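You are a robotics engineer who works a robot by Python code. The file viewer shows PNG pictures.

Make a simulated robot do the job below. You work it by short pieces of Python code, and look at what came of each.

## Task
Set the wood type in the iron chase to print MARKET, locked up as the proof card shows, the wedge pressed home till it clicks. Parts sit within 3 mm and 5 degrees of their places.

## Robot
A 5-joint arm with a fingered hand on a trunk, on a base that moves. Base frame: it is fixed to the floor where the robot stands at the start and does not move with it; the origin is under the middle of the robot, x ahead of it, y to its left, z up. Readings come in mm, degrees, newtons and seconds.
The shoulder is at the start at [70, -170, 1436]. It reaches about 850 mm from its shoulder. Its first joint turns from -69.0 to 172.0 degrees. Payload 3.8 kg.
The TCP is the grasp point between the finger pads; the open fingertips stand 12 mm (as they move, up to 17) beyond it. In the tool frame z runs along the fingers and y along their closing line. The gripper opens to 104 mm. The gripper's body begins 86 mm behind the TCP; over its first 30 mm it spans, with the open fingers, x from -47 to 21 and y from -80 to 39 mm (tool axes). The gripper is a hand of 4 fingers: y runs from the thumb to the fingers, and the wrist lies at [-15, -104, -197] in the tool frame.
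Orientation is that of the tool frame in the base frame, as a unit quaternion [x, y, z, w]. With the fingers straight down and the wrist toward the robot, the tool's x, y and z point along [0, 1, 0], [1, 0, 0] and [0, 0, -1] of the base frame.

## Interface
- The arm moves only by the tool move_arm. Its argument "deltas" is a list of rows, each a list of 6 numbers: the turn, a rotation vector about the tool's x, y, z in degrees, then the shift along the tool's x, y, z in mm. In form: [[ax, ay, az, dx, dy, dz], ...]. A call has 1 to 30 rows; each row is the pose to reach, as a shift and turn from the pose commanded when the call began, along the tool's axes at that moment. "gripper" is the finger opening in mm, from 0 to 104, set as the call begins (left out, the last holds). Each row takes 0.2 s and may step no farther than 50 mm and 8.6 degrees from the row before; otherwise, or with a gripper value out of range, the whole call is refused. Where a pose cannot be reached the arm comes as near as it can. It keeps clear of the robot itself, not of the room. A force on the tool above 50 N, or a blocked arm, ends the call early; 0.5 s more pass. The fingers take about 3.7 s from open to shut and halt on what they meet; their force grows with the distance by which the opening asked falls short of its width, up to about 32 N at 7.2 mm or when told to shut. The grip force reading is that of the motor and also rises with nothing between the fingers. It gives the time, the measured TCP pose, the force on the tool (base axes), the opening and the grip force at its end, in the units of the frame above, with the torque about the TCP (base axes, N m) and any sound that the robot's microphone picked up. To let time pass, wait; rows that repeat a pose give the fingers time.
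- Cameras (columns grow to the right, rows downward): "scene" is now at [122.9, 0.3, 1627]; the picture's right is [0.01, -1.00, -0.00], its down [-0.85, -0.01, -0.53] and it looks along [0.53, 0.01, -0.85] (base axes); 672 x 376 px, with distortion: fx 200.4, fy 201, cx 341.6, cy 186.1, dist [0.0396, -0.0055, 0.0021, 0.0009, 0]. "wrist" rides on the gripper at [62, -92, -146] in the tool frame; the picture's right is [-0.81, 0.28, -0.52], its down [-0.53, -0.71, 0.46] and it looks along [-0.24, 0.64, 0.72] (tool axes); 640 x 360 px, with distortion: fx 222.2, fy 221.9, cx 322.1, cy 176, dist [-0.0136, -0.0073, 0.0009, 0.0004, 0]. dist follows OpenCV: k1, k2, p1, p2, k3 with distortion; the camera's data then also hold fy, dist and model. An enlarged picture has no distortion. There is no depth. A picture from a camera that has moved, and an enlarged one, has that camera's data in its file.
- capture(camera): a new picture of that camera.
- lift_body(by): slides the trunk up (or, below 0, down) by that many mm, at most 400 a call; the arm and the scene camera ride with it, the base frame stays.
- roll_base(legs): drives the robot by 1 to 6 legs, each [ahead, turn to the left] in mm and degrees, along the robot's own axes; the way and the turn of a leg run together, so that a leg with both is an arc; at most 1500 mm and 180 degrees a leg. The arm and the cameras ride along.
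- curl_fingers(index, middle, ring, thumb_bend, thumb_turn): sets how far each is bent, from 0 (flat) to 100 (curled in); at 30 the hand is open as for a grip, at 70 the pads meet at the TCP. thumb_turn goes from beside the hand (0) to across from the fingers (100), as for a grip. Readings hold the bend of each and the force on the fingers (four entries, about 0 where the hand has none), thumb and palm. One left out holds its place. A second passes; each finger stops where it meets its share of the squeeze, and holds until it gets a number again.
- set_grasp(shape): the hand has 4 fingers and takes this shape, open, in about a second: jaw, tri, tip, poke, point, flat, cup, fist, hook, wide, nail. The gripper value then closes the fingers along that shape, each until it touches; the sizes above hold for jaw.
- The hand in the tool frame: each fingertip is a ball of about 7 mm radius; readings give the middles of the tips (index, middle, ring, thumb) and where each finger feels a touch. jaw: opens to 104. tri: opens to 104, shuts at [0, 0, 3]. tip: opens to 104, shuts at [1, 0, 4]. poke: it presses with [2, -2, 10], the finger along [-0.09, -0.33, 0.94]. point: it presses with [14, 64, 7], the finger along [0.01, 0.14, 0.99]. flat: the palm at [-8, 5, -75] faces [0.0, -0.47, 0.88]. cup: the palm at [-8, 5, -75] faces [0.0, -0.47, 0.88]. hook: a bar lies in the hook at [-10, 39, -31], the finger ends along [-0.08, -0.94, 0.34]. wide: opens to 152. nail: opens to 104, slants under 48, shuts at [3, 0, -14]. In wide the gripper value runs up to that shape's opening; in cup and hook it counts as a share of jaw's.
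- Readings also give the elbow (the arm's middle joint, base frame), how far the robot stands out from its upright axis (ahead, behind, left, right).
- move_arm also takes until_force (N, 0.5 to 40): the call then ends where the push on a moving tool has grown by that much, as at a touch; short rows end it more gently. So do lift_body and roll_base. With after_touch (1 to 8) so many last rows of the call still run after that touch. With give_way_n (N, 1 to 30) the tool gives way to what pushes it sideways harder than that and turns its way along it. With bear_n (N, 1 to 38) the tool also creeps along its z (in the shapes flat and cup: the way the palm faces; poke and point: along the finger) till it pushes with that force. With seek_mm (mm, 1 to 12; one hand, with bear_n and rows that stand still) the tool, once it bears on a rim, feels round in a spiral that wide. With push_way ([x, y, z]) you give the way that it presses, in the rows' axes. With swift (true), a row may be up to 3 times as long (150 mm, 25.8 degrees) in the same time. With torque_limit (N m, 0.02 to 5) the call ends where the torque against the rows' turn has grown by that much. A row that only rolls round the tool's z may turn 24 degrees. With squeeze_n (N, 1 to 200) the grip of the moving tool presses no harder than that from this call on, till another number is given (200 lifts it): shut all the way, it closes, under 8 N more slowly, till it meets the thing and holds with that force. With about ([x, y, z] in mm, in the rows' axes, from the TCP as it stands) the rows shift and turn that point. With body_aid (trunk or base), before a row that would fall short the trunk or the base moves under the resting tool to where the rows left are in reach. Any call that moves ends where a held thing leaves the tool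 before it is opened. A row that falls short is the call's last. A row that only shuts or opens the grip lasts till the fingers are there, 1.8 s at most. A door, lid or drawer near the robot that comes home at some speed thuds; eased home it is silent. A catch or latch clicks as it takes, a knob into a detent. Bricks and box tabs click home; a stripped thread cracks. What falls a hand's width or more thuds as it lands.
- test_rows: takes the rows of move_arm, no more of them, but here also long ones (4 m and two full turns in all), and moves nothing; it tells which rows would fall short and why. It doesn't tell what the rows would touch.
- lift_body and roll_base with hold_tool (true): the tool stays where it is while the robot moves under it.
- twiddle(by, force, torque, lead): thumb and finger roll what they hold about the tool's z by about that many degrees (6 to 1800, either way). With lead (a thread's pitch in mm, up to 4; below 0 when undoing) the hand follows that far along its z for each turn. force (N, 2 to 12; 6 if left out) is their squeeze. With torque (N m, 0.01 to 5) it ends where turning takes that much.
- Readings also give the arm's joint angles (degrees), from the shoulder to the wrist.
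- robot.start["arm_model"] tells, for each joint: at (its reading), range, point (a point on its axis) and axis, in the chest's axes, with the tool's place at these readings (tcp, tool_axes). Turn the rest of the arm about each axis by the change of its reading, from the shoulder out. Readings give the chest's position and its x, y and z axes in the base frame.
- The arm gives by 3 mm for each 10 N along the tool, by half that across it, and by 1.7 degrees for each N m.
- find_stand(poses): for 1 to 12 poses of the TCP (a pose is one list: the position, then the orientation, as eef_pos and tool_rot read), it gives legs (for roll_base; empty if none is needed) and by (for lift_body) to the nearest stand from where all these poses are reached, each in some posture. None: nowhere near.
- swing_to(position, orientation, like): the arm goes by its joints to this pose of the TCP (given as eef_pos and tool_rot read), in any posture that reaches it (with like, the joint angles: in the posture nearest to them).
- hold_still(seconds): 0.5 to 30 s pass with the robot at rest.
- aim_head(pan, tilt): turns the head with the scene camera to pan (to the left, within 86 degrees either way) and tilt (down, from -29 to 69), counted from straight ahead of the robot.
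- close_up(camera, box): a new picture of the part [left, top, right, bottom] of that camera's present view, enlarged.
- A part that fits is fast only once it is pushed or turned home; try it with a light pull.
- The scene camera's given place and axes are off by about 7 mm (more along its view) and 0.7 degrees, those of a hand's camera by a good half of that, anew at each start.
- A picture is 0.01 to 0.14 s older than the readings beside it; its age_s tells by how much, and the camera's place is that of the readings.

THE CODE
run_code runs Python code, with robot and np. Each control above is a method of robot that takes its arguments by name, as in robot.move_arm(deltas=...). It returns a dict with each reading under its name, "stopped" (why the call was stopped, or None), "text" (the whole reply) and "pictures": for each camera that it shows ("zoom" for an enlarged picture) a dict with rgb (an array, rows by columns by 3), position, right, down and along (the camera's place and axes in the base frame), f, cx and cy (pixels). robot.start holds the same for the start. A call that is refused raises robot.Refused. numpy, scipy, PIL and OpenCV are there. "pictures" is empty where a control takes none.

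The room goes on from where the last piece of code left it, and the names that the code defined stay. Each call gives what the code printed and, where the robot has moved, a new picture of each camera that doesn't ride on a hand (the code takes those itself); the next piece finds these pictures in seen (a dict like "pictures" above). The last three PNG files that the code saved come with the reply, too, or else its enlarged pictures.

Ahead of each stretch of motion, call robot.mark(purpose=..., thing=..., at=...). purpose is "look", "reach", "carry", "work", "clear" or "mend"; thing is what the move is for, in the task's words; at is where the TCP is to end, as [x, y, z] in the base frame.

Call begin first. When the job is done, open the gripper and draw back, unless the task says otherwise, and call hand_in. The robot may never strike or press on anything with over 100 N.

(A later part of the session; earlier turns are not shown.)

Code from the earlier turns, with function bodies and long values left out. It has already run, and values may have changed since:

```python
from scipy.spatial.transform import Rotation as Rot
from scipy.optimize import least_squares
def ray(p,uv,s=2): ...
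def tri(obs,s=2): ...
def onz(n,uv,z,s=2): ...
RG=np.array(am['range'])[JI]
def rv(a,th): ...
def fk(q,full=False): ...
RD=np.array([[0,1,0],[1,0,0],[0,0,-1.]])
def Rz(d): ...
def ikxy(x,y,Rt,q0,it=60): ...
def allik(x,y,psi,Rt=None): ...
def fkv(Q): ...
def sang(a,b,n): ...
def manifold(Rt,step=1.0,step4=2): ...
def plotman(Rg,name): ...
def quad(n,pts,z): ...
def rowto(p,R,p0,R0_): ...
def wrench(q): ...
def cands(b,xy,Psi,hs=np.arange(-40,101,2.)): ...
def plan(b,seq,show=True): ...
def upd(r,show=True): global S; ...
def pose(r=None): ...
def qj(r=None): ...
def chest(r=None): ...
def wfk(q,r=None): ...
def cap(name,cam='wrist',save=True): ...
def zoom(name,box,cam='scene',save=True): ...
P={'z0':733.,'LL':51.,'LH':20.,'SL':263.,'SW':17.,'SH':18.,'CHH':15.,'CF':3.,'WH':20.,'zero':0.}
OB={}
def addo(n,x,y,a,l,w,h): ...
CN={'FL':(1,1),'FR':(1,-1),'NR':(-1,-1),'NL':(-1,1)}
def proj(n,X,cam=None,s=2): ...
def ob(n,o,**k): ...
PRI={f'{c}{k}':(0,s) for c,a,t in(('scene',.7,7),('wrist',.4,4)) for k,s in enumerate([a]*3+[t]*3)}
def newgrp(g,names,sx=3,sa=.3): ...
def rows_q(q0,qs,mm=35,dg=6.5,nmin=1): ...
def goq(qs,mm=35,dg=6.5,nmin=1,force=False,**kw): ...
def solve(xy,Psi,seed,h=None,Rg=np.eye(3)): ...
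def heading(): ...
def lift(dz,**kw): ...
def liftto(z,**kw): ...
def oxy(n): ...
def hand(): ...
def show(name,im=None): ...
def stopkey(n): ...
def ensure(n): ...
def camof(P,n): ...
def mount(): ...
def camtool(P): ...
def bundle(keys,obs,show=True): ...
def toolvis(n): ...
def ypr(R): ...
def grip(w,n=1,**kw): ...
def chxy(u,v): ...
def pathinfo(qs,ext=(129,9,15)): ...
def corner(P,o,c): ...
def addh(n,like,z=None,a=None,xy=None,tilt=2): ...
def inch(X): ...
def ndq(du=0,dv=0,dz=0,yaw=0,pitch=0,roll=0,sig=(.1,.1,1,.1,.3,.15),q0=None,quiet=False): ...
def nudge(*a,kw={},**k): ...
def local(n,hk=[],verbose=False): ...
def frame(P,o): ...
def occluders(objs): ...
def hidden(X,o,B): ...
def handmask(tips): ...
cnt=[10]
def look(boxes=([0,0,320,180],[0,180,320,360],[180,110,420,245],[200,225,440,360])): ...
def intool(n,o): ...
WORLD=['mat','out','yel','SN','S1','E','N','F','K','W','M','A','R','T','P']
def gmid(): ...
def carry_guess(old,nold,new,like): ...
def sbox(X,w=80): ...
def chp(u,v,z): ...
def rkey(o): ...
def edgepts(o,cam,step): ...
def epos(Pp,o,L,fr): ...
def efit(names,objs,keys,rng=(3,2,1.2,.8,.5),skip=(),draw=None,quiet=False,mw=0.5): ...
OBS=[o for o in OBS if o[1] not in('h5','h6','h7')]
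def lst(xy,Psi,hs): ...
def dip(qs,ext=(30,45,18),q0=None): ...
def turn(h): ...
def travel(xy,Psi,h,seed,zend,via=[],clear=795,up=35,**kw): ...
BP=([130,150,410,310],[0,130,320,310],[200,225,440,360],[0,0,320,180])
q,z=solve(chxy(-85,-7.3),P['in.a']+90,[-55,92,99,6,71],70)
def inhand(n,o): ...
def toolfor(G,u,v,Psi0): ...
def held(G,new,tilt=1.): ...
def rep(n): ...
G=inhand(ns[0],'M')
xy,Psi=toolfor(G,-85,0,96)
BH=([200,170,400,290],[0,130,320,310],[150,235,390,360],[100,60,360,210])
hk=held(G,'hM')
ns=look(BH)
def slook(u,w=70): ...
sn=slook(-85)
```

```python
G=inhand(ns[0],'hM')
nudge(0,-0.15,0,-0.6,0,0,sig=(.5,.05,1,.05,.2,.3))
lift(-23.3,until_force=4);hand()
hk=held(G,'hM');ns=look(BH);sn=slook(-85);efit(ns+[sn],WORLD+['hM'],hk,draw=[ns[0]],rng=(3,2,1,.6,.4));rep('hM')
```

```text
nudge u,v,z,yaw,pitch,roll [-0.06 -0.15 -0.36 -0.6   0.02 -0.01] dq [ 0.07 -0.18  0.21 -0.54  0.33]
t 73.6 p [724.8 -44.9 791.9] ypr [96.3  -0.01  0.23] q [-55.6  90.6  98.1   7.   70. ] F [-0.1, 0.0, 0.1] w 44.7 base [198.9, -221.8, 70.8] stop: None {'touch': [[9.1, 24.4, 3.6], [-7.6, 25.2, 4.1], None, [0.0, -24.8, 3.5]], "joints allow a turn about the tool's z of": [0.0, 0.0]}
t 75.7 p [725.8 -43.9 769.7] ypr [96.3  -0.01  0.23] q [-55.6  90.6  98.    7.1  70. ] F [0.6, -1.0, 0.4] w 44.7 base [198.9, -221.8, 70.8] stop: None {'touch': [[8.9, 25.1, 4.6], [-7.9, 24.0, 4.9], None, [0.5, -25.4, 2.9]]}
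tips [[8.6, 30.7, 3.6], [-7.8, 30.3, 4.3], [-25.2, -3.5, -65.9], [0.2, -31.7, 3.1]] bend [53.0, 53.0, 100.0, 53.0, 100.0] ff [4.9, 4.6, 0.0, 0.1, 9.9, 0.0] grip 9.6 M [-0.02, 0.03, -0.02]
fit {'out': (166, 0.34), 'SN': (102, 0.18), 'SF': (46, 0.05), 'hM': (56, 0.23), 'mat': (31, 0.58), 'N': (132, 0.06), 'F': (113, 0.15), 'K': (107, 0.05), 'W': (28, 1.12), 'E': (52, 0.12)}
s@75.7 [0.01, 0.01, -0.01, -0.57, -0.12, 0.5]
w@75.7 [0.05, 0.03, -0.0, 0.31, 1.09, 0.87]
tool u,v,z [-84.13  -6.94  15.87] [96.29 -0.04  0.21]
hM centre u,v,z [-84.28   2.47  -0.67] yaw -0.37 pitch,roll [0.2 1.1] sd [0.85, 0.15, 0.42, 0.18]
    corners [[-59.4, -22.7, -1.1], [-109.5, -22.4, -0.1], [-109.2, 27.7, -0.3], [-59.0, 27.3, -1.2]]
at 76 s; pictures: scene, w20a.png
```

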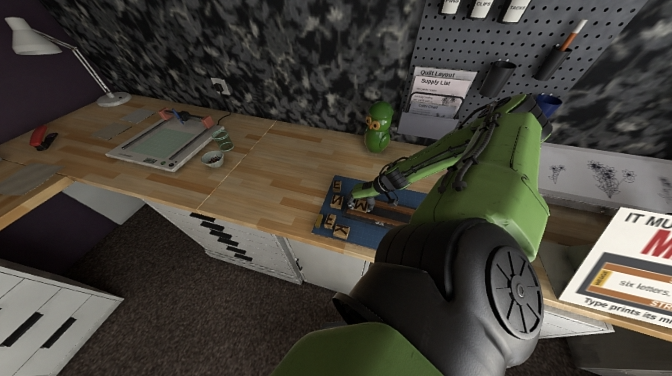

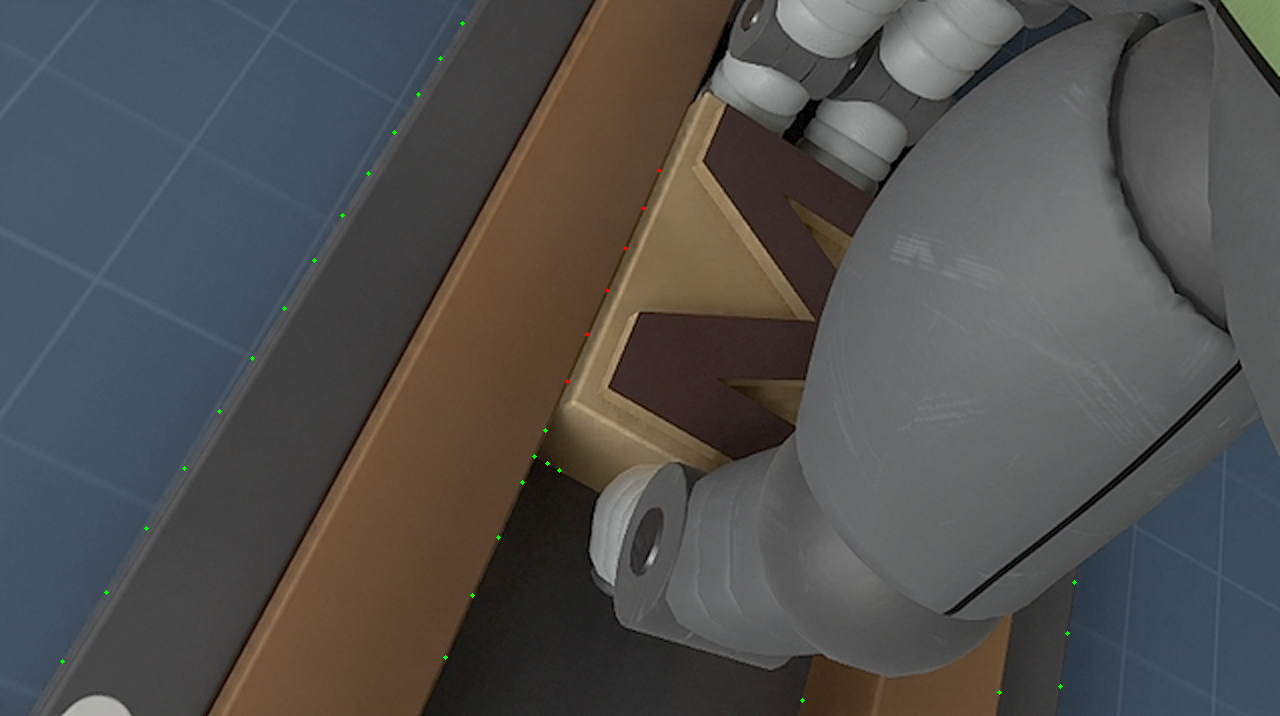

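```python
robot.mark(purpose='clear',thing='letter M',at=[725,-44,850])
grip(54);print(gmid())
def setin(n,u):
    addh('c'+n,('LL',n+('.l' if n in 'KT' else '.w'),'LH'),z=4.,tilt=.02,xy=chxy(u,0))
    if 'c'+n not in WORLD: WORLD.append('c'+n)
setin('M',-84.3)
print('A');lst(oxy('A'),P['A.a']-90,np.arange(15,40,1.))
print('pA');lst(chxy(-25,0),95.85,np.arange(60,110,5.))
print('R');lst(oxy('R'),P['R.a']-90,np.arange(15,50,2.))
```

```text
t 77.0 p [725.9 -44.  769.5] ypr [96.3  -0.01  0.23] q [-55.6  90.5  98.    7.1  69.9] F [-0.3, -0.3, 0.1] w 53.9 base [198.9, -221.8, 70.8] stop: None {'mean force': [-0.15, -0.29, 0.43], "joints allow a turn about the tool's z of": [0.0, 0.0]}
tips [[8.5, 33.9, 4.0], [-7.8, 33.9, 4.1], [-25.0, -7.1, -57.7], [-0.5, -34.5, 2.9]] bend [49.0, 49.0, 97.0, 49.0, 100.0] ff [0.0, 0.0, 0.0, 0.0, 0.0, 0.0] grip 0.0 M [0.0, 0.02, -0.01]
(np.float64(-0.3000000000000007), np.float64(68.4), np.float64(0.0))
A
   [  22.   29.   33.   49. -108.  129. -489.    7.] w [-0.41 -0.05  0.14] [ 0.68 -0.59 -0.09] 72
   [  23.   30.   32.   43. -103.  130. -511.   12.] w [-0.43 -0.02  0.18] [ 0.65 -0.6  -0.07] 64
   [  24.   31.   32.   37.  -99.  130. -528.   16.] w [-0.45  0.01  0.22] [ 0.6  -0.63 -0.03] 57
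   [  25.   32.   33.   32.  -95.  131. -541.   20.] w [-0.48  0.04  0.26] [ 0.53 -0.65  0.01] 52
   [  26.   33.   33.   27.  -91.  131. -551.   24.] w [-0.5   0.08  0.3 ] [ 0.44 -0.68  0.06] 47
pA
   [  60.  -55.  100.  101.   10.   71. -421.   11.] w [ 0.27  0.52 -0.75] [0.09 0.26 0.13] 98
   [  65.  -56.   92.   97.   11.   67. -453.   10.] w [ 0.26  0.46 -0.78] [-0.01  0.3   0.16] 98
   [  70.  -57.   84.   92.   13.   63. -481.    9.] w [ 0.25  0.4  -0.78] [-0.1   0.35  0.2 ] 96
   [  75.  -58.   77.   87.   15.   60. -507.    8.] w [ 0.25  0.33 -0.75] [-0.19  0.42  0.24] 94
   [  80.  -58.   70.   82.   18.   57. -532.    8.] w [ 0.25  0.27 -0.7 ] [-0.25  0.48  0.29] 92
   [  85.  -57.   63.   76.   22.   54. -554.    9.] w [ 0.25  0.21 -0.64] [-0.29  0.54  0.33] 88
   [  90.  -55.   57.   68.   26.   52. -576.   11.] w [ 0.26  0.15 -0.58] [-0.31  0.59  0.36] 83
   [  95.  -53.   51.   60.   31.   50. -596.   13.] w [ 0.27  0.1  -0.52] [-0.31  0.63  0.39] 77
   [ 100.  -51.   46.   50.   37.   49. -615.   15.] w [ 0.3   0.06 -0.48] [-0.27  0.66  0.41] 68
   [ 105.  -47.   41.   38.   44.   48. -629.   19.] w [ 0.35  0.   -0.47] [-0.17  0.68  0.41] 56
R
   [  29.   13.   37.   78. -104.  104. -466.   11.] w [-0.24 -0.26  0.15] [ 0.91 -0.15  0.06] 104
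   [  31.   11.   36.   70.  -96.  107. -509.   19.] w [-0.23 -0.24  0.19] [ 0.92 -0.11  0.03] 97
   [  33.   10.   35.   63.  -90.  109. -544.   25.] w [-0.23 -0.22  0.21] [ 0.92 -0.09  0.01] 89
   [  35.   11.   35.   56.  -83.  111. -574.   32.] w [-0.23 -0.19  0.24] [ 0.92 -0.08 -0.  ] 79
   [  37.   11.   35.   48.  -77.  112. -598.   38.] w [-0.25 -0.17  0.28] [ 0.91 -0.08 -0.  ] 69
   [  39.   12.   35.   40.  -72.  113. -619.   38.] w [-0.28 -0.13  0.33] [ 0.89 -0.1   0.01] 57
   [  41.   14.   35.   32.  -66.  114. -634.   30.] w [-0.34 -0.09  0.39] [ 0.83 -0.16  0.04] 46
at 77 s; pictures: scene
```

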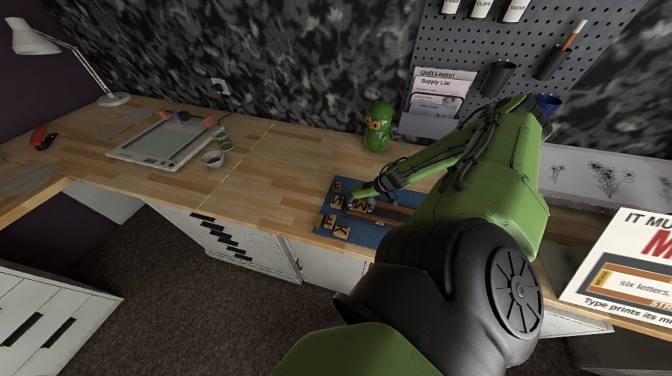

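```python
def vias(q1,q0=None,n=5):
    q0=qj() if q0 is None else q0;p0=fk(q0)[0];p1=fk(q1)[0];ss=np.linspace(0,1,11)[1:-1];bump=np.sin(np.pi*ss)[:,None]
    def res(a):
        Q=q0+ss[:,None]*(q1-q0)+bump*a;p,R,_,_=fkv(Q)
        return np.r_[((p-(p0+ss[:,None]*(p1-p0)))/40).ravel(),(R[:,:2,2]/0.2).ravel(),a/8,np.maximum(0,Q-RG[:,1]+8).ravel(),np.maximum(0,RG[:,0]+6-Q).ravel()]
    a=least_squares(res,np.zeros(5)).x;return list(q0+ss[:,None]*(q1-q0)+bump*a)
def travel(xy,Psi,h,seed,zend,armfirst=False,clear=798,up=45,dry=False,**kw):
    q,z=solve(xy,Psi,seed,h);via=vias(q);low,tilt=dip(via+[q]);cz=chest()[0][2];need=max(clear-low-cz,up,zend-z-cz);print('q',q,'z',z,'low',low,'tilt',tilt,'lift',need)
    if dry:
        c,C=chest();print([(c+C@fk(v)[0]).round().tolist() for v in via]);print(robot.test_rows(deltas=rows_q(qj(),via+[q],45,8.2)[0][:30])['text'][:200]);return
    lift(need)
    if armfirst:
        goq(via+[q],mm=45,dg=8.2,**kw);turn(h);q,z=solve(xy,Psi,q);print('z after',z+chest()[0][2]);assert z+chest()[0][2]>792
        goq(q)
    else:
        if abs(h-heading())>1: turn(h)
        q,z=solve(xy,Psi,q);via=vias(q);assert dip(via+[q])[0]+chest()[0][2]>780
        goq(via+[q],mm=45,dg=8.2,**kw)
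    if pose()[0][2]-zend>12: liftto(zend)
travel(oxy('A'),P['A.a']-90,23.7,[31,32,37,-99,130],805,dry=True)
robot.mark(purpose='reach',thing='letter A',at=[*map(float,oxy('A')),764])
travel(oxy('A'),P['A.a']-90,23.7,[31,32,37,-99,130],815,armfirst=True,gripper=58)
ns=look(BP);efit(ns,WORLD,[],draw=ns[:1],rng=(4,3,2,1,.6));intool(ns[0],'A');
```

```text
q [ 30.63  32.39  38.89 -99.77 129.98] z -523.6005312052191 low -568.1642734720801 tilt 9.815276681150126 lift 142.26427347208005
[[745.0, -41.0, 760.0], [760.0, -40.0, 750.0], [774.0, -39.0, 738.0], [788.0, -39.0, 724.0], [804.0, -38.0, 709.0], [820.0, -36.0, 694.0], [836.0, -34.0, 683.0], [847.0, -33.0, 679.0], [848.0, -31.0, 684.0]]
every row is in reach
fingertips at the last pose, as now bent (base frame): [[848.0, -59.0, 696.0], [831.0, -61.0, 696.0], [809.0, -22.0, 758.0], [831.0, 8.0, 697.0]]
q [ 30.63  32.39  38.89 -99.77 129.98] z -523.6005312052191 low -568.1642734720801 tilt 9.815276681150126 lift 142.26427347208005
t 79.2 p [724.5 -45.3 910.1] ypr [96.3  -0.01  0.23] q [-55.7  90.4  98.1   7.   69.8] F [0.0, 0.3, -0.2] w 54.0 base [198.9, -221.8, 70.8] stop: None {}
t 84.4 p [836.4 -27.  843. ] ypr [-83.58  -0.01   0.11] q [  30.6   32.5   39.2 -100.1  130.2] F [0.5, 0.3, 0.1] w 57.0 base [198.9, -221.8, 70.8] stop: None {"joints allow a turn about the tool's z of": [10.0, 0.0]}
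t 87.1 p [ 774.5 -554.8  843. ] ypr [-130.5    -0.22    0.08] q [  30.5   32.5   39.3 -100.   130. ] F [-0.1, 0.4, 0.7] w 57.0 base [197.3, -218.4, 23.8] stop: None {}
z after 837.8926453511458
t 87.8 p [ 770.6 -556.3  837.8] ypr [-130.5    -0.22    0.08] q [ 30.4  32.4  38.4 -99.1 130.1] F [0.9, -0.2, 0.2] w 57.0 base [197.3, -218.4, 23.8] stop: None {"joints allow a turn about the tool's z of": [10.0, -10.0]}
t 88.8 p [ 772.2 -556.5  816.5] ypr [-130.49   -0.15   -0.07] q [ 30.8  32.4  37.9 -98.9 130. ] F [0.6, 0.1, 0.1] w 57.0 base [197.3, -218.4, 23.8] stop: None {}
fit {'mat': (61, 0.36), 'A': (144, 0.14), 'R': (137, 0.14), 'T': (115, 0.2), 'P': (88, 0.16)}
w@88.8 [0.07, 0.14, 0.04, -0.22, 2.06, -0.39]
tool u,v,z [429.77 -11.08  63.72] [-130.54   -0.     -0.14]
A top centre in tool [ 0.49  0.99 47.02] dyaw -0.07 world offset [ -0.36  -0.99 -47.02]
at 89 s; pictures: scene, w21a.png
```

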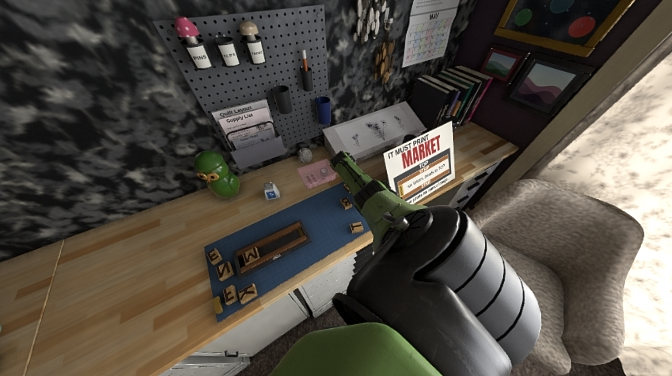

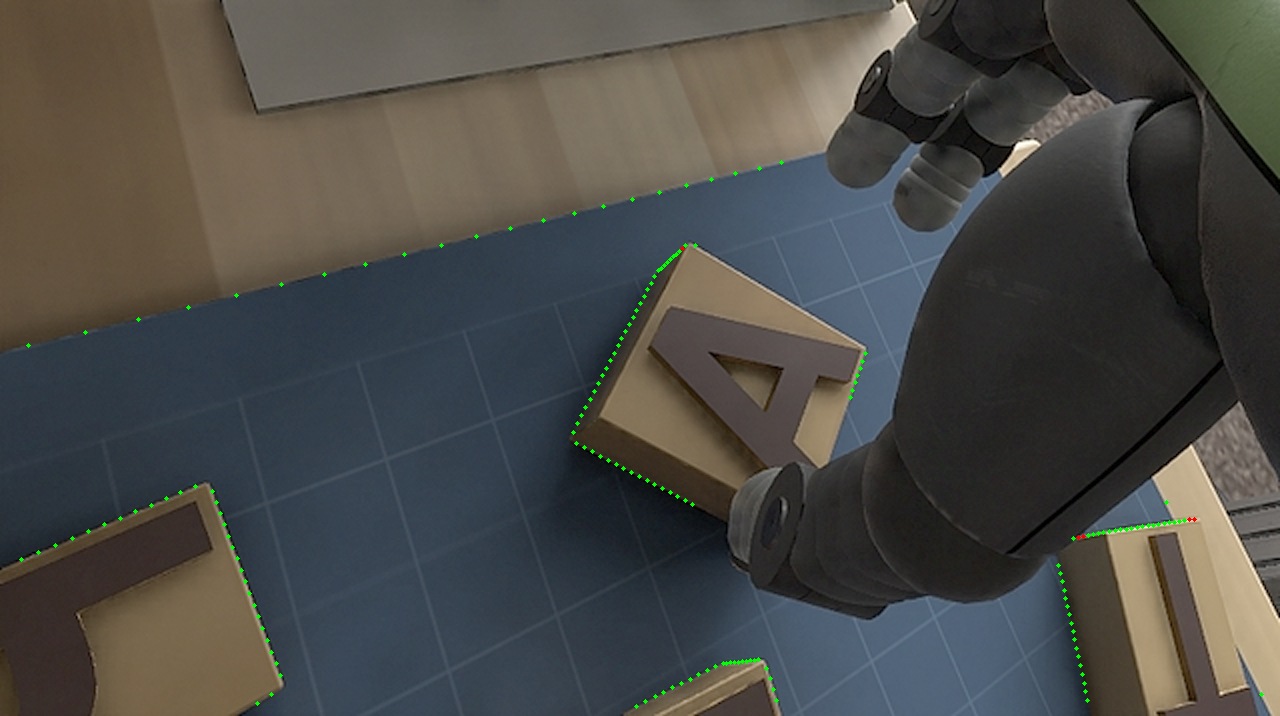

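```python
def pick(n,dz,wd):
    lift(-dz,until_force=6) if n in 'KW' else lift(-dz)
    grip(0,squeeze_n=10);print(gmid());assert abs(gmid()[1]-wd-10.7)<3
    ns=look(BP);efit(ns,WORLD,[n+'.x',n+'.y',n+'.a'],rng=(4,3,2,1,.6));intool(ns[0],n);WORLD.remove(n)
    return inhand(ns[0],n)
def hover(n,u,scene=True,strips=False):
    global ns,sn,hk
    hk=held(G,'h'+n);ns=look(BH);sn=[slook(u)] if scene else []
    efit(ns+sn,WORLD+['h'+n],[],rng=(4,3,2,1),skip=['h'+n,'W']+[w for w in WORLD if w[0]=='c'],quiet=True)
    p,R=toolvis(ns[0]);c=p+R@G[0];h='h'+n;P[h+'.x'],P[h+'.y'],P[h+'.z']=c-[0,0,P['z0']];PRI[h+'.z']=(P[h+'.z'],.4)
    efit(ns+sn,WORLD+[h],hk,draw=ns[:1]+sn,rng=(2.5,2,1,.6,.4),skip=['W']+[w for w in WORLD if w[0]=='c']);rep(h)
G=pick('A',52,44)
xy,Psi=toolfor(G,-13,-0.15,96)
robot.mark(purpose='carry',thing='letter A',at=[*map(float,xy),769])
travel(xy,Psi,64,[-56,92,97,11,67],792);hand()
hover('A',-13)
```

```text
t 90.0 p [ 772.3 -555.4  763.6] ypr [-130.5    -0.22    0.08] q [ 30.5  32.4  38.3 -99.1 130.1] F [-0.8, 0.8, 0.2] w 57.0 base [197.3, -218.4, 23.8] stop: None {}
t 91.5 p [ 772.5 -555.6  763.2] ypr [-130.49   -0.25   -0.03] q [ 30.5  32.4  38.2 -99.  130.1] F [0.3, 0.8, -0.1] w 39.3 base [197.3, -218.4, 23.8] stop: None {'mean force': [0.1, -0.18, -0.02], 'touch': [[8.9, 21.1, 4.0], [-8.3, 20.8, 3.8], None, [0.0, -22.6, 2.9]], "joints allow a turn about the tool's z of": [10.0, -10.0]}
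tips [[7.9, 25.8, 3.8], [-8.3, 25.3, 3.7], [-24.8, -7.2, -61.8], [0.3, -27.6, 3.1]] bend [55.0, 55.0, 98.0, 54.0, 100.0] ff [5.0, 4.5, 0.0, 0.0, 9.3, 0.1] grip 10.6 M [-0.01, 0.01, 0.01]
(np.float64(-1.0250000000000004), np.float64(53.150000000000006), np.float64(-1.7678270558560687))
fit {'mat': (56, 0.22), 'A': (64, 0.13), 'R': (85, 0.19), 'T': (74, 0.11), 'P': (81, 0.13)}
w@91.5 [0.08, 0.08, -0.04, -2.12, 1.94, -0.73]
tool u,v,z [429.8  -12.06  11.24] [-130.52   -0.15   -0.16]
A top centre in tool [-3.16 -0.49 -5.45] dyaw -0.82 world offset [-2.06  2.43  5.46]
q [-56.98  91.81  96.87  12.1   64.82] z -455.0856301257746 low -572.6442259454273 tilt 9.50265752897633 lift 79.04422594542734
t 93.0 p [ 771.6 -556.9  841.7] ypr [-130.49   -0.15   -0.07] q [ 30.6  32.3  37.9 -98.8 130.1] F [0.3, -0.2, -0.3] w 39.0 base [197.3, -218.4, 23.8] stop: None {'touch': [[8.9, 21.8, 3.8], [-9.5, 21.0, 4.7], None, [-1.3, -22.9, 3.5]]}
t 95.3 p [ 855.6 -115.9  842.2] ypr [-91.03   0.     0.  ] q [ 30.6  32.4  38.  -98.9 130.1] F [0.0, 1.3, -0.1] w 39.0 base [198.5, -222.7, 63.5] stop: None {'touch': [[8.1, 21.2, 4.3], [-9.7, 20.6, 4.2], None, [-0.4, -22.5, 2.5]]}
Traceback (most recent call last):
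  File "code52", line 16, in <module>
    travel(xy,Psi,64,[-56,92,97,11,67],792);hand()
    ~~~~~~^^^^^^^^^^^^^^^^^^^^^^^^^^^^^^^^^
  File "code51", line 19, in travel
    goq(via+[q],mm=45,dg=8.2,**kw)
    ~~~^^^^^^^^^^^^^^^^^^^^^^^^^^^
  File "code17", line 20, in goq
    if not t.startswith('every') and not force: raise RuntimeError(t)
                                                ^^^^^^^^^^^^^^^^^^^^^
RuntimeError: would fall short: row 24, 25 (row 24: the arm can't take that pose from this posture; short by 11.0 mm and 350.0 degrees; another posture of the arm reaches the last pose; with body_aid the robot looks for a place from which the rows are in reach)
fingertips at the last pose, as now bent (base frame): [[725.0, -89.0, 915.0], [742.0, -87.0, 915.0], [761.0, -115.0, 985.0], [740.0, -142.0, 916.0]]
at 95 s; pictures: scene, 221_zoom.png, 222_zoom.png, 223_zoom.png
```

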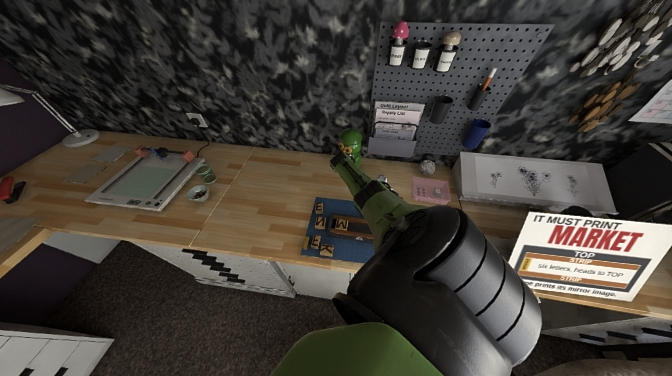

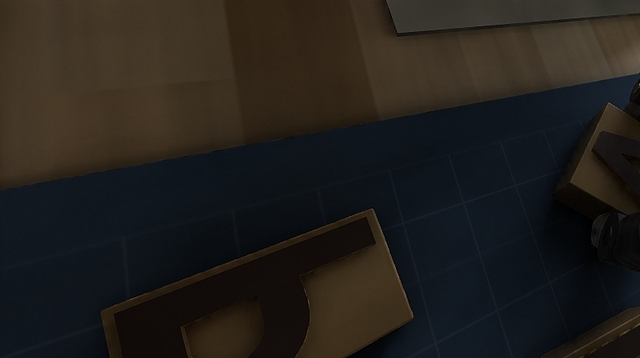

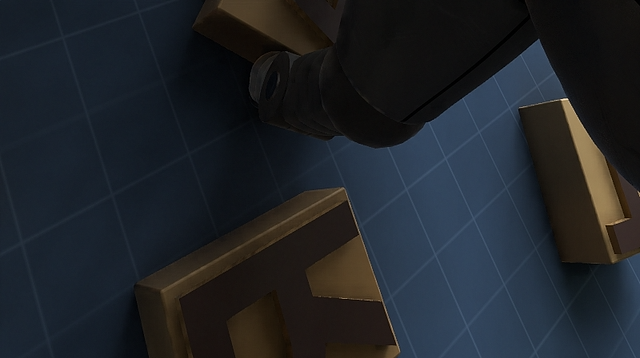

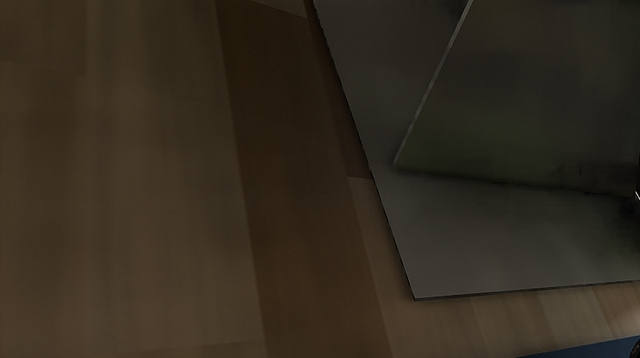

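```python
_rq=rows_q
def rows_q(*a,**k):
    rows,Q=_rq(*a,**k);rows=np.array(rows)
    for i in range(1,len(rows)):
        v=rows[i,:3];n=np.linalg.norm(v)
        if n>90 and np.linalg.norm(v*(1-360/n)-rows[i-1,:3])<np.linalg.norm(v-rows[i-1,:3]): rows[i,:3]=v*(1-360/n)
    return rows.tolist(),Q
q,z=solve(xy,Psi,[-56,92,97,11,67]);via=vias(q);print(dip(via+[q])[0]+chest()[0][2])
goq(via+[q],mm=45,dg=8);liftto(791);hand()
hover('A',-13)
```

```text
798.9135278530414
t 100.8 p [ 736.3 -115.6  918.1] ypr [96.88 -0.12  0.11] q [-56.9  92.6  97.2  12.3  65. ] F [0.1, 0.4, 0.2] w 39.2 base [198.5, -222.7, 63.4] stop: None {'touch': [[9.8, 20.5, 4.0], [-8.3, 21.7, 4.3], None, [0.1, -23.5, 3.5]], "joints allow a turn about the tool's z of": [0.0, 0.0]}
t 102.6 p [ 736.7 -115.8  791.2] ypr [96.77 -0.13  0.22] q [-56.9  92.7  97.2  12.3  65.1] F [-0.7, -0.5, -0.8] w 39.2 base [198.5, -222.7, 63.4] stop: None {'touch': [[9.6, 21.2, 4.1], [-8.4, 20.9, 4.3], None, [-0.5, -22.9, 2.7]]}
tips [[10.1, 26.1, 4.1], [-8.5, 26.1, 4.3], [-25.5, -3.6, -65.3], [1.0, -27.7, 3.2]] bend [55.0, 56.0, 100.0, 54.0, 100.0] ff [4.8, 5.3, 0.0, 0.1, 9.8, 0.0] grip 9.5 M [0.01, 0.01, 0.0]
fit {'out': (199, 0.23), 'SN': (121, 0.2), 'SF': (86, 0.09), 'hA': (128, 0.24), 'mat': (28, 0.52), 'N': (30, 0.15), 'F': (62, 0.14), 'K': (89, 0.12), 'yel': (26, 0.26)}
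s@102.6 [-0.02, 0.02, 0.01, -0.22, 0.08, 0.29]
w@102.6 [0.05, -0.0, 0.03, 0.72, 1.56, 0.75]
tool u,v,z [-11.67  -3.56  37.89] [96.7  -0.13  0.22]
hA centre u,v,z [-11.33   0.33  22.61] yaw 0.93 pitch,roll [0.4  0.32] sd [0.07, 0.12, 0.16, 0.14]
    corners [[11.1, -24.3, 22.7], [-33.0, -25.0, 22.9], [-33.8, 25.0, 22.6], [10.3, 25.7, 22.3]]
at 103 s; pictures: scene, w23a.png, s23.png
```

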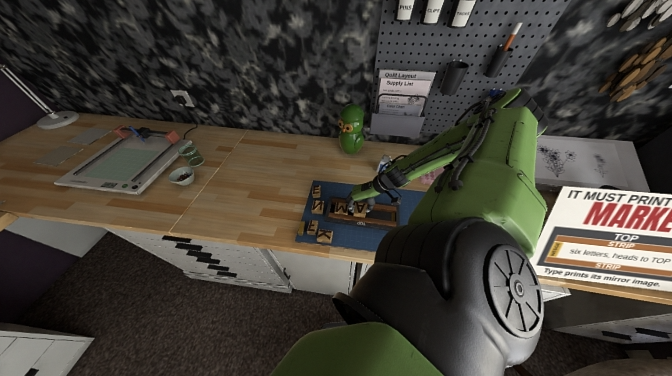

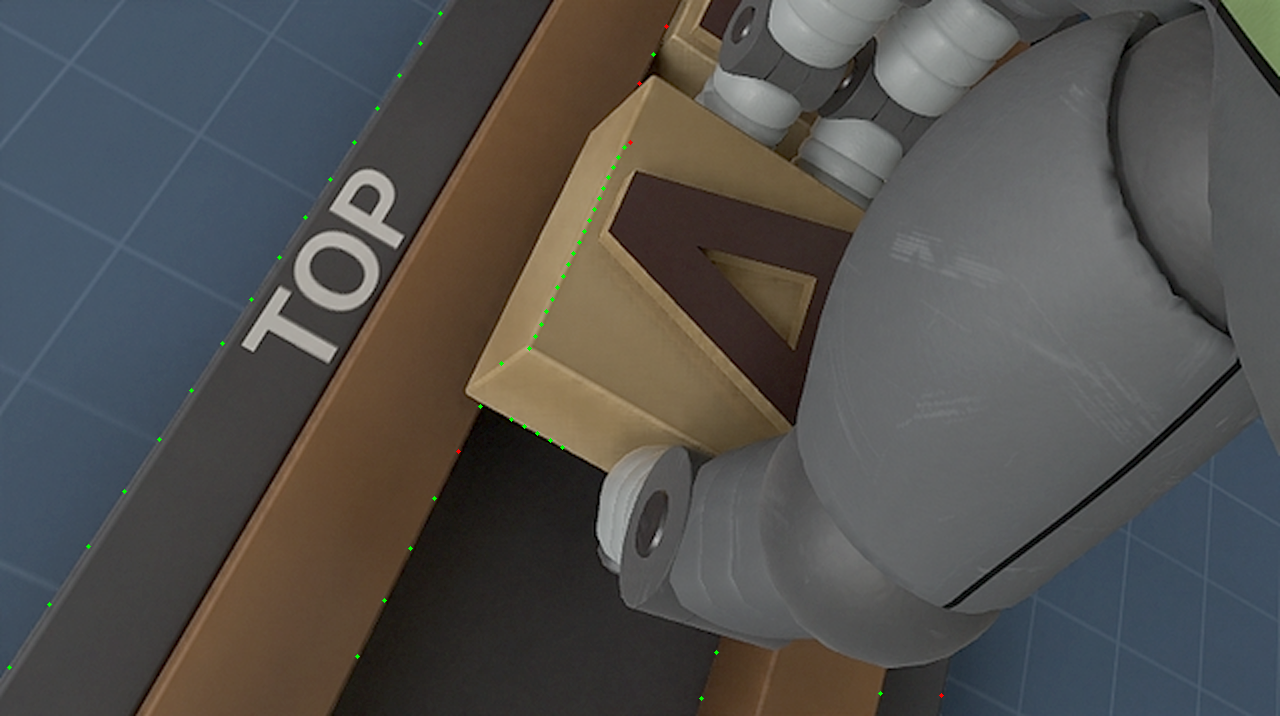

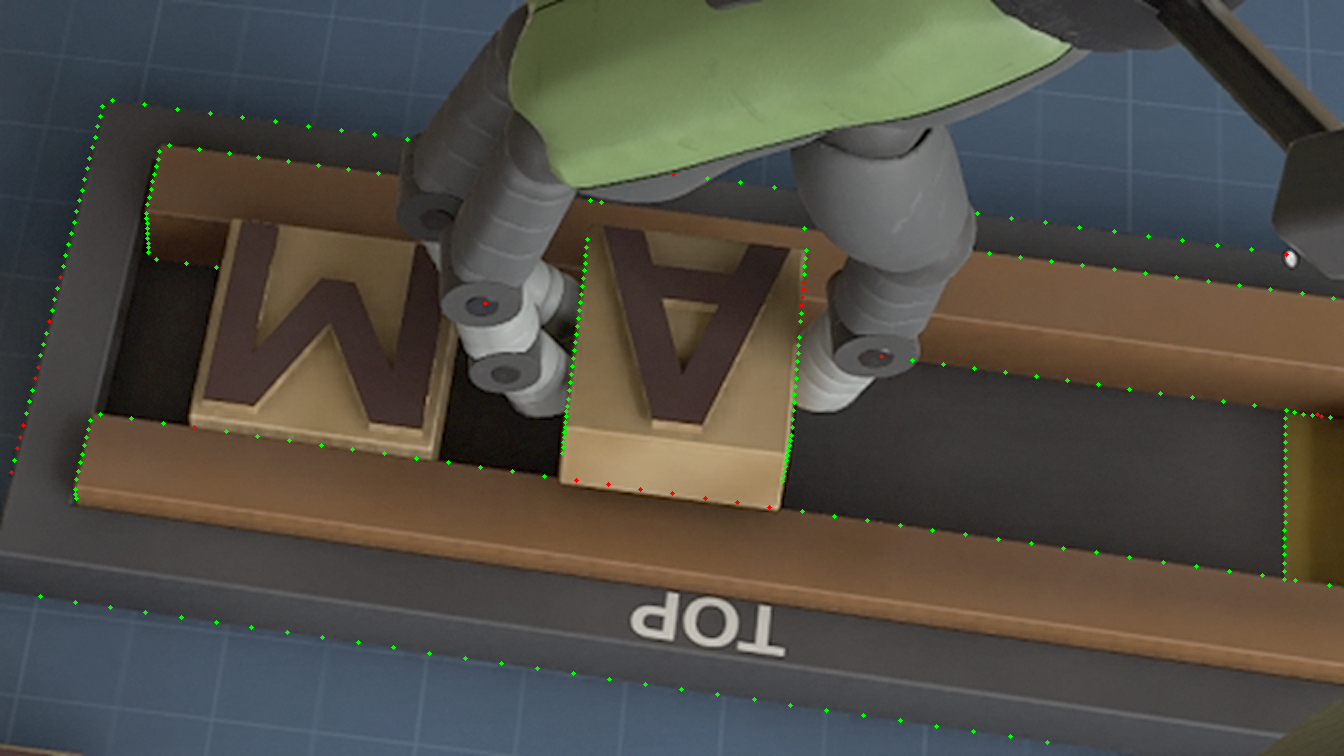

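```python
def seedfit(h,n,pts):
    # pts: list of (pixel, 'b' or 't'); labels by nearest projected corner
    for uv,tb in pts:
        cs=[c+('b' if tb=='b' else '') for c in CN];d=[np.linalg.norm(proj(n,corner(P,h,c))[0]-uv) for c in cs];ob(n,h,**{cs[int(np.argmin(d))]:uv})
    bundle([h+'.x',h+'.y',h+'.a'],[o for o in OBS if o[0]==n and o[1]==h],False)
seedfit('hA',ns[0],[((465,392),'b'),((592,130),'b'),((530,346),'t'),((652,74),'t')])
SK=lambda:['W']+[w for w in WORLD if w[0]=='c']
efit(ns+sn,WORLD+['hA'],hk,draw=ns[:1]+sn,rng=(1,.6,.4),skip=SK(),mw=0);rep('hA');G=inhand(ns[0],'hA');print(G[0])
```

```text
fit {'out': (198, 0.24), 'SN': (113, 0.18), 'SF': (92, 0.08), 'hA': (201, 0.16), 'mat': (28, 0.51), 'N': (30, 0.15), 'F': (62, 0.15), 'K': (89, 0.12), 'yel': (26, 0.2)}
s@102.6 [-0.02, 0.02, 0.01, -0.35, 0.05, 0.47]
w@102.6 [0.05, -0.0, 0.03, 0.72, 1.57, 0.76]
tool u,v,z [-11.66  -3.56  37.89] [96.7  -0.13  0.22]
hA centre u,v,z [-11.21  -5.07  22.54] yaw 0.8 pitch,roll [0.54 0.16] sd [0.04, 0.09, 0.11, 0.09]
    corners [[11.2, -29.8, 22.7], [-32.9, -30.4, 22.8], [-33.6, 19.7, 22.4], [10.5, 20.3, 22.2]]
[ 1.45 -0.46 15.36]
at 103 s; pictures: w23a.png, s23.png
```

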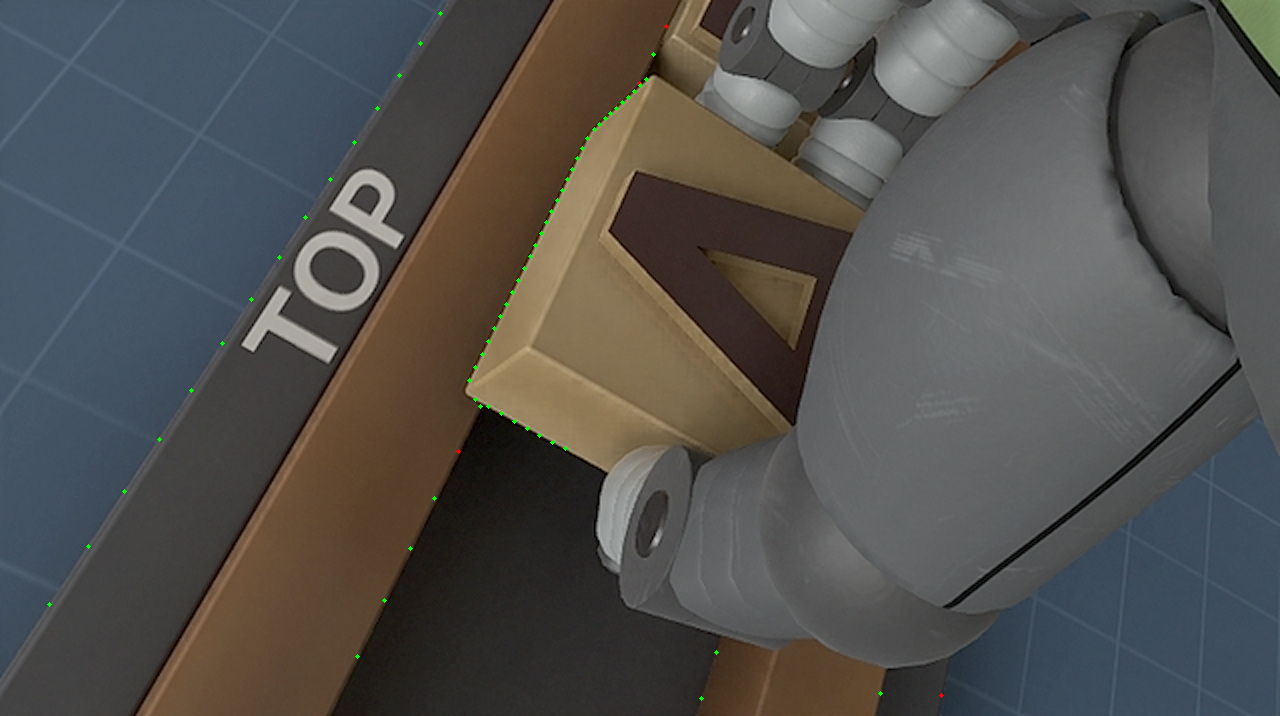

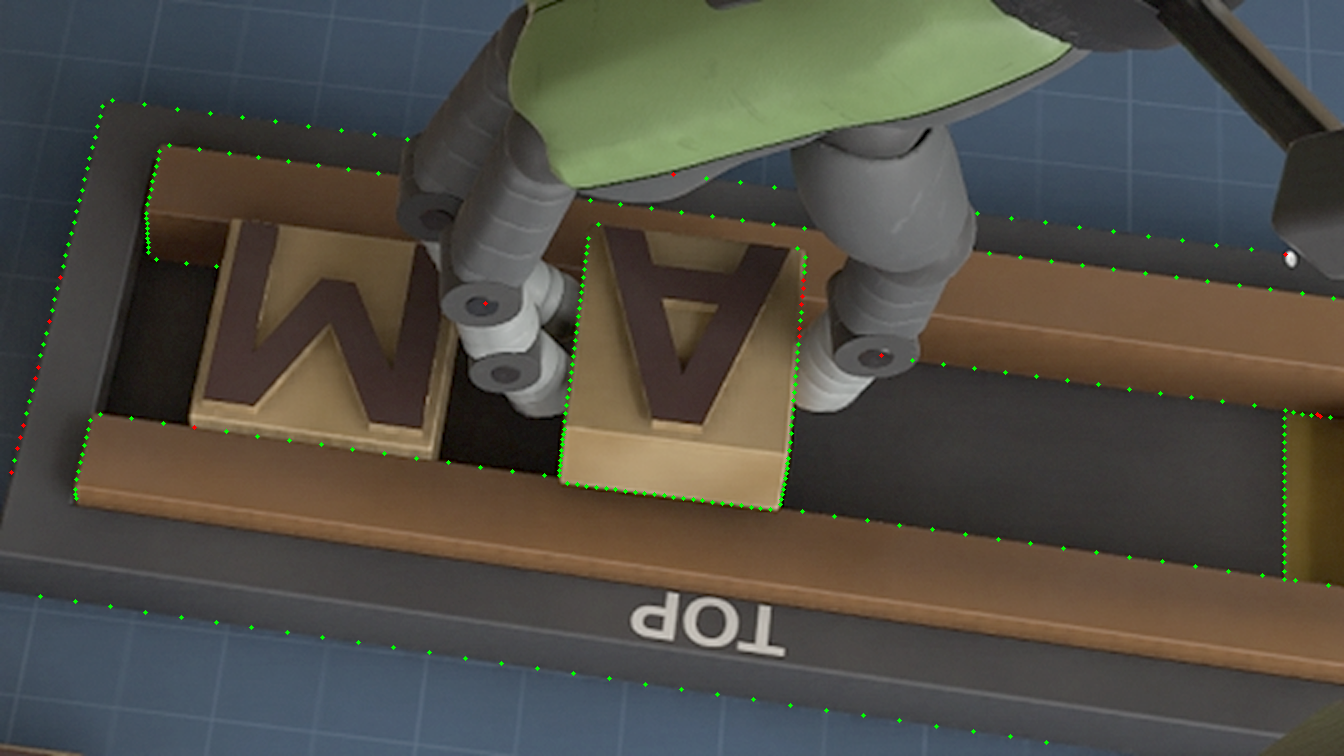

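```python
def hover(n,u,scene=True,draw=True,rng=(2,1.5,1,.6,.4)):
    global ns,sn,hk
    hk=held(G,'h'+n);ns=look(BH);sn=[slook(u)] if scene else [];h='h'+n
    efit(ns+sn,WORLD+[h],[],rng=(4,3,2,1),skip=[h]+SK(),quiet=True)
    p,R=toolvis(ns[0]);c=p+R@G[0];P[h+'.x'],P[h+'.y'],P[h+'.z']=c-[0,0,P['z0']];PRI[h+'.z']=(P[h+'.z'],.4)
    efit(ns+sn,WORLD+[h],hk,draw=(ns[:1]+sn) if draw else (sn or ns[:1]),rng=rng,skip=SK());rep(h)
    C=np.array([inch(corner(P,h,c_+'b')) for c_ in CN]);return C
nudge(-1,4.9,0,-0.8,-0.2,0,sig=(.5,.05,1,.05,.2,.3))
C=hover('A',-13,draw=False,rng=(1,.6,.4))
if C[:,1].max()<25.4 and C[:,1].min()>-25.7:
    lift(-C[:,2].mean(),until_force=4);hand()
```

```text
nudge u,v,z,yaw,pitch,roll [-0.82  4.9   1.21 -0.8  -0.27 -0.01] dq [ 0.32  0.07 -0.36 -0.26  0.66]
t 103.1 p [ 741.6 -114.7  792.5] ypr [95.85 -0.22 -0.24] q [-56.4  92.5  96.8  11.9  65.5] F [0.5, 0.9, -0.3] w 39.2 base [198.5, -222.7, 63.4] stop: None {'touch': [[9.6, 21.1, 4.2], [-8.1, 21.2, 3.4], None, [-0.4, -23.6, 2.7]], "joints allow a turn about the tool's z of": [0.0, 0.0]}
fit {'out': (202, 0.26), 'SN': (143, 0.14), 'SF': (91, 0.11), 'hA': (202, 0.2), 'mat': (26, 0.97), 'N': (30, 0.12), 'F': (62, 0.11), 'K': (89, 0.09), 'yel': (26, 0.09)}
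s@103.1 [-0.02, 0.02, 0.02, 0.35, 0.25, -0.0]
w@103.1 [0.08, 0.03, -0.11, 0.93, 1.92, 1.06]
tool u,v,z [-12.15   1.48  39.82] [95.78 -0.25 -0.38]
hA centre u,v,z [-11.72   0.06  24.51] yaw -0.09 pitch,roll [0.19 0.36] sd [0.05, 0.09, 0.11, 0.09]
    corners [[10.3, -25.0, 24.5], [-33.8, -24.9, 24.7], [-33.7, 25.1, 24.6], [10.4, 25.0, 24.3]]
t 105.1 p [ 742.1 -113.4  768. ] ypr [95.85 -0.1  -0.23] q [-56.5  92.5  96.7  12.   65.6] F [0.1, 0.0, -0.8] w 39.2 base [198.5, -222.7, 63.4] stop: None {'touch': [[9.5, 21.2, 3.6], [-8.3, 20.4, 3.9], None, [-0.6, -22.9, 2.9]]}
tips [[10.1, 26.1, 4.1], [-8.5, 26.1, 4.3], [-25.5, -3.6, -65.3], [1.0, -27.7, 3.2]] bend [55.0, 56.0, 100.0, 54.0, 100.0] ff [4.7, 5.2, 0.0, 0.1, 9.9, 0.0] grip 9.5 M [0.04, 0.01, -0.01]
at 105 s; pictures: scene, s24.png
```

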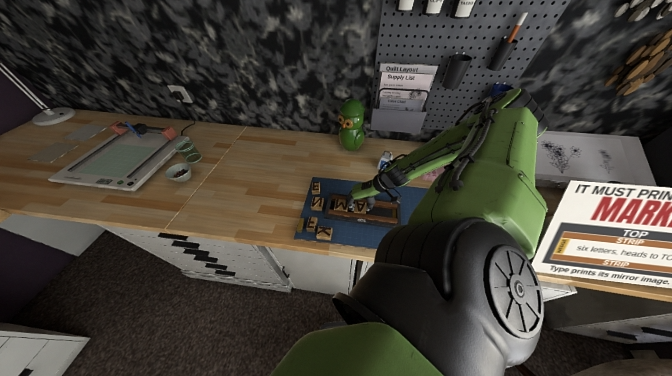

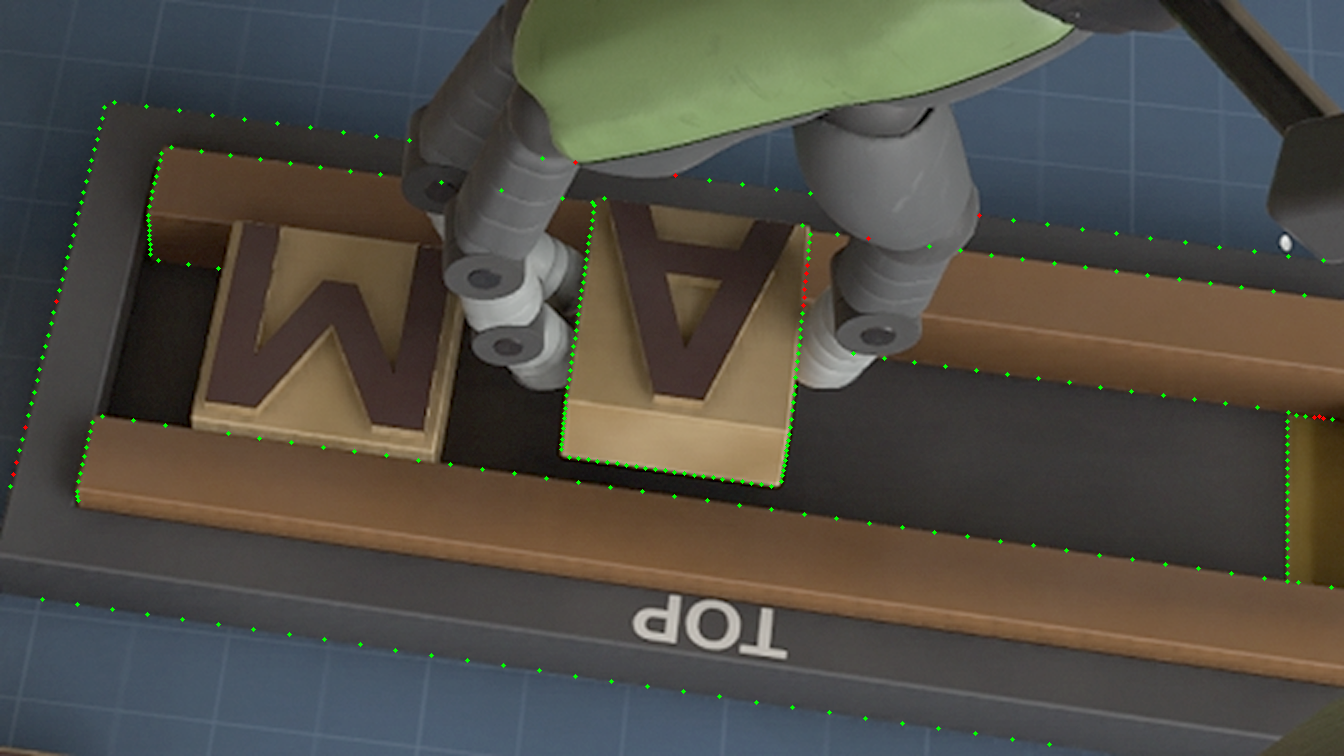

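```python
def travel(xy,Psi,h,seed,zend,armfirst=False,clear=796,up=45,**kw):
    q,z=solve(xy,Psi,seed,h);via=vias(q);low,tilt=dip(via+[q]);cz=chest()[0][2];need=max(clear-low-cz,up,zend-z-cz);print('q',q,'z',z,'low',low,'tilt',tilt,'lift',need)
    lift(need)
    if armfirst:
        goq(via+[q],mm=45,dg=8,**kw);turn(h)
    else:
        if abs(h-heading())>1: turn(h)
        q,z=solve(xy,Psi,q);via=vias(q);assert dip(via+[q])[0]+chest()[0][2]>780
        goq(via+[q],mm=45,dg=8,**kw)
    if pose()[0][2]-zend>12: liftto(zend)
robot.mark(purpose='clear',thing='letter A',at=[742,-113,850])
grip(48);print(gmid());setin('A',-11.5)
robot.mark(purpose='reach',thing='letter R',at=[*map(float,oxy('R')),764])
travel(oxy('R'),P['R.a']-90,33,[10,35,63,-90,109],805,armfirst=True,gripper=54)
ns=look(BP);efit(ns,WORLD,[],draw=ns[:1],rng=(4,3,2,1,.6));intool(ns[0],'R');
def slide(q0,du,h,n=4,sig=(.1,.05,1.2,.05,.3,1)):
    c=chest()[0];A=Rz(P['in.a']-h);p0,R0_=fk(q0)
    def got(q):
        p,R=fk(q);d=A.T@(p-p0);w=A.T@Rot.from_matrix(R@R0_.T).as_rotvec(degrees=True);return np.array([-d[1],d[0],d[2],w[2],w[1],w[0]])
    return [got(least_squares(lambda q:(got(q)-[du*k/n,0,0,0,0,0])/sig,q0).x) for k in (n//2,n)]
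for h in (78,84,90,96):
    q,z=solve(chxy(53,0),95.85,[-57,63,70,28,52],h);print(h,q,round(z),slide(q,-53,h))
```

```text
t 106.1 p [ 742.  -113.4  768.2] ypr [95.85 -0.1  -0.23] q [-56.5  92.5  96.7  12.   65.6] F [0.7, 0.4, 0.3] w 45.9 base [198.5, -222.7, 63.4] stop: None {'mean force': [0.11, 0.01, -0.3], "joints allow a turn about the tool's z of": [0.0, 0.0]}
tips [[10.4, 29.4, 4.4], [-8.4, 30.2, 2.9], [-25.5, -3.6, -65.3], [-0.3, -31.7, 3.0]] bend [52.0, 52.0, 100.0, 52.0, 100.0] ff [0.1, 0.2, 0.1, 0.0, 0.0, 0.0] grip 0.1 M [0.02, 0.0, 0.0]
(np.float64(-0.9500000000000011), np.float64(61.5), np.float64(2.4366482468101327))
q [ 10.43  35.39  63.1  -89.47 108.79] z -544.6367347523674 low -567.7632196781925 tilt 8.635225272202424 lift 144.06321967819235
t 108.3 p [ 740.5 -115.5  912.2] ypr [95.85 -0.22 -0.24] q [-56.4  92.5  96.8  11.9  65.6] F [0.1, -0.1, -0.4] w 47.9 base [198.5, -222.7, 63.4] stop: None {}
t 112.9 p [ 858.8 -141.5  818.2] ypr [-57.12   0.11   0.03] q [ 10.5  35.3  62.7 -89.2 108.8] F [-0.1, 0.6, -0.6] w 52.9 base [198.5, -222.7, 63.4] stop: None {"joints allow a turn about the tool's z of": [20.0, -10.0]}
t 114.9 p [ 806.4 -488.2  818.9] ypr [-88.17   0.    -0.11] q [ 10.6  35.3  62.8 -89.5 108.9] F [-0.8, 0.9, -0.3] w 52.9 base [198.1, -221.9, 32.3] stop: None {}
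t 115.6 p [ 808.3 -489.   804.1] ypr [-88.05   0.    -0.11] q [ 10.6  35.4  62.9 -89.6 108.8] F [-0.3, 0.1, -0.1] w 52.9 base [198.1, -221.9, 32.4] stop: None {}
fit {'mat': (54, 0.18), 'R': (125, 0.12), 'T': (92, 0.12), 'P': (205, 0.15)}
w@115.6 [0.03, 0.09, -0.1, -2.98, 3.11, 0.2]
tool u,v,z [366.33  29.31  51.53] [-88.09   0.03  -0.29]
R top centre in tool [ 2.15 -4.08 34.82] dyaw 0.68 world offset [  1.83   4.16 -34.83]
78 [-59.33  65.17  74.36  27.38  50.29] -546 [array([-26.49,  -0.  ,   3.09,  -0.01,  -0.56,   1.91]), array([-52.98,  -0.  ,   6.69,  -0.02,  -1.2 ,   4.59])]
84 [-58.09  57.82  66.37  32.03  48.04] -568 [array([-26.5 ,  -0.  ,   1.62,  -0.01,  -0.35,   1.3 ]), array([-52.99,  -0.  ,   3.67,  -0.01,  -0.78,   3.27])]
90 [-56.01  50.98  56.92  37.63  46.22] -588 [array([-26.5 ,  -0.  ,   0.66,  -0.  ,  -0.17,   0.61]), array([-53.  ,  -0.  ,   1.73,  -0.01,  -0.43,   1.85])]
96 [-52.92  44.72  45.41  44.47  44.86] -605 [array([-26.5 ,   0.  ,  -0.13,   0.  ,   0.04,  -0.12]), array([-53.  ,  -0.  ,   0.31,  -0.  ,  -0.09,   0.36])]
at 116 s; pictures: scene, w25a.png
```

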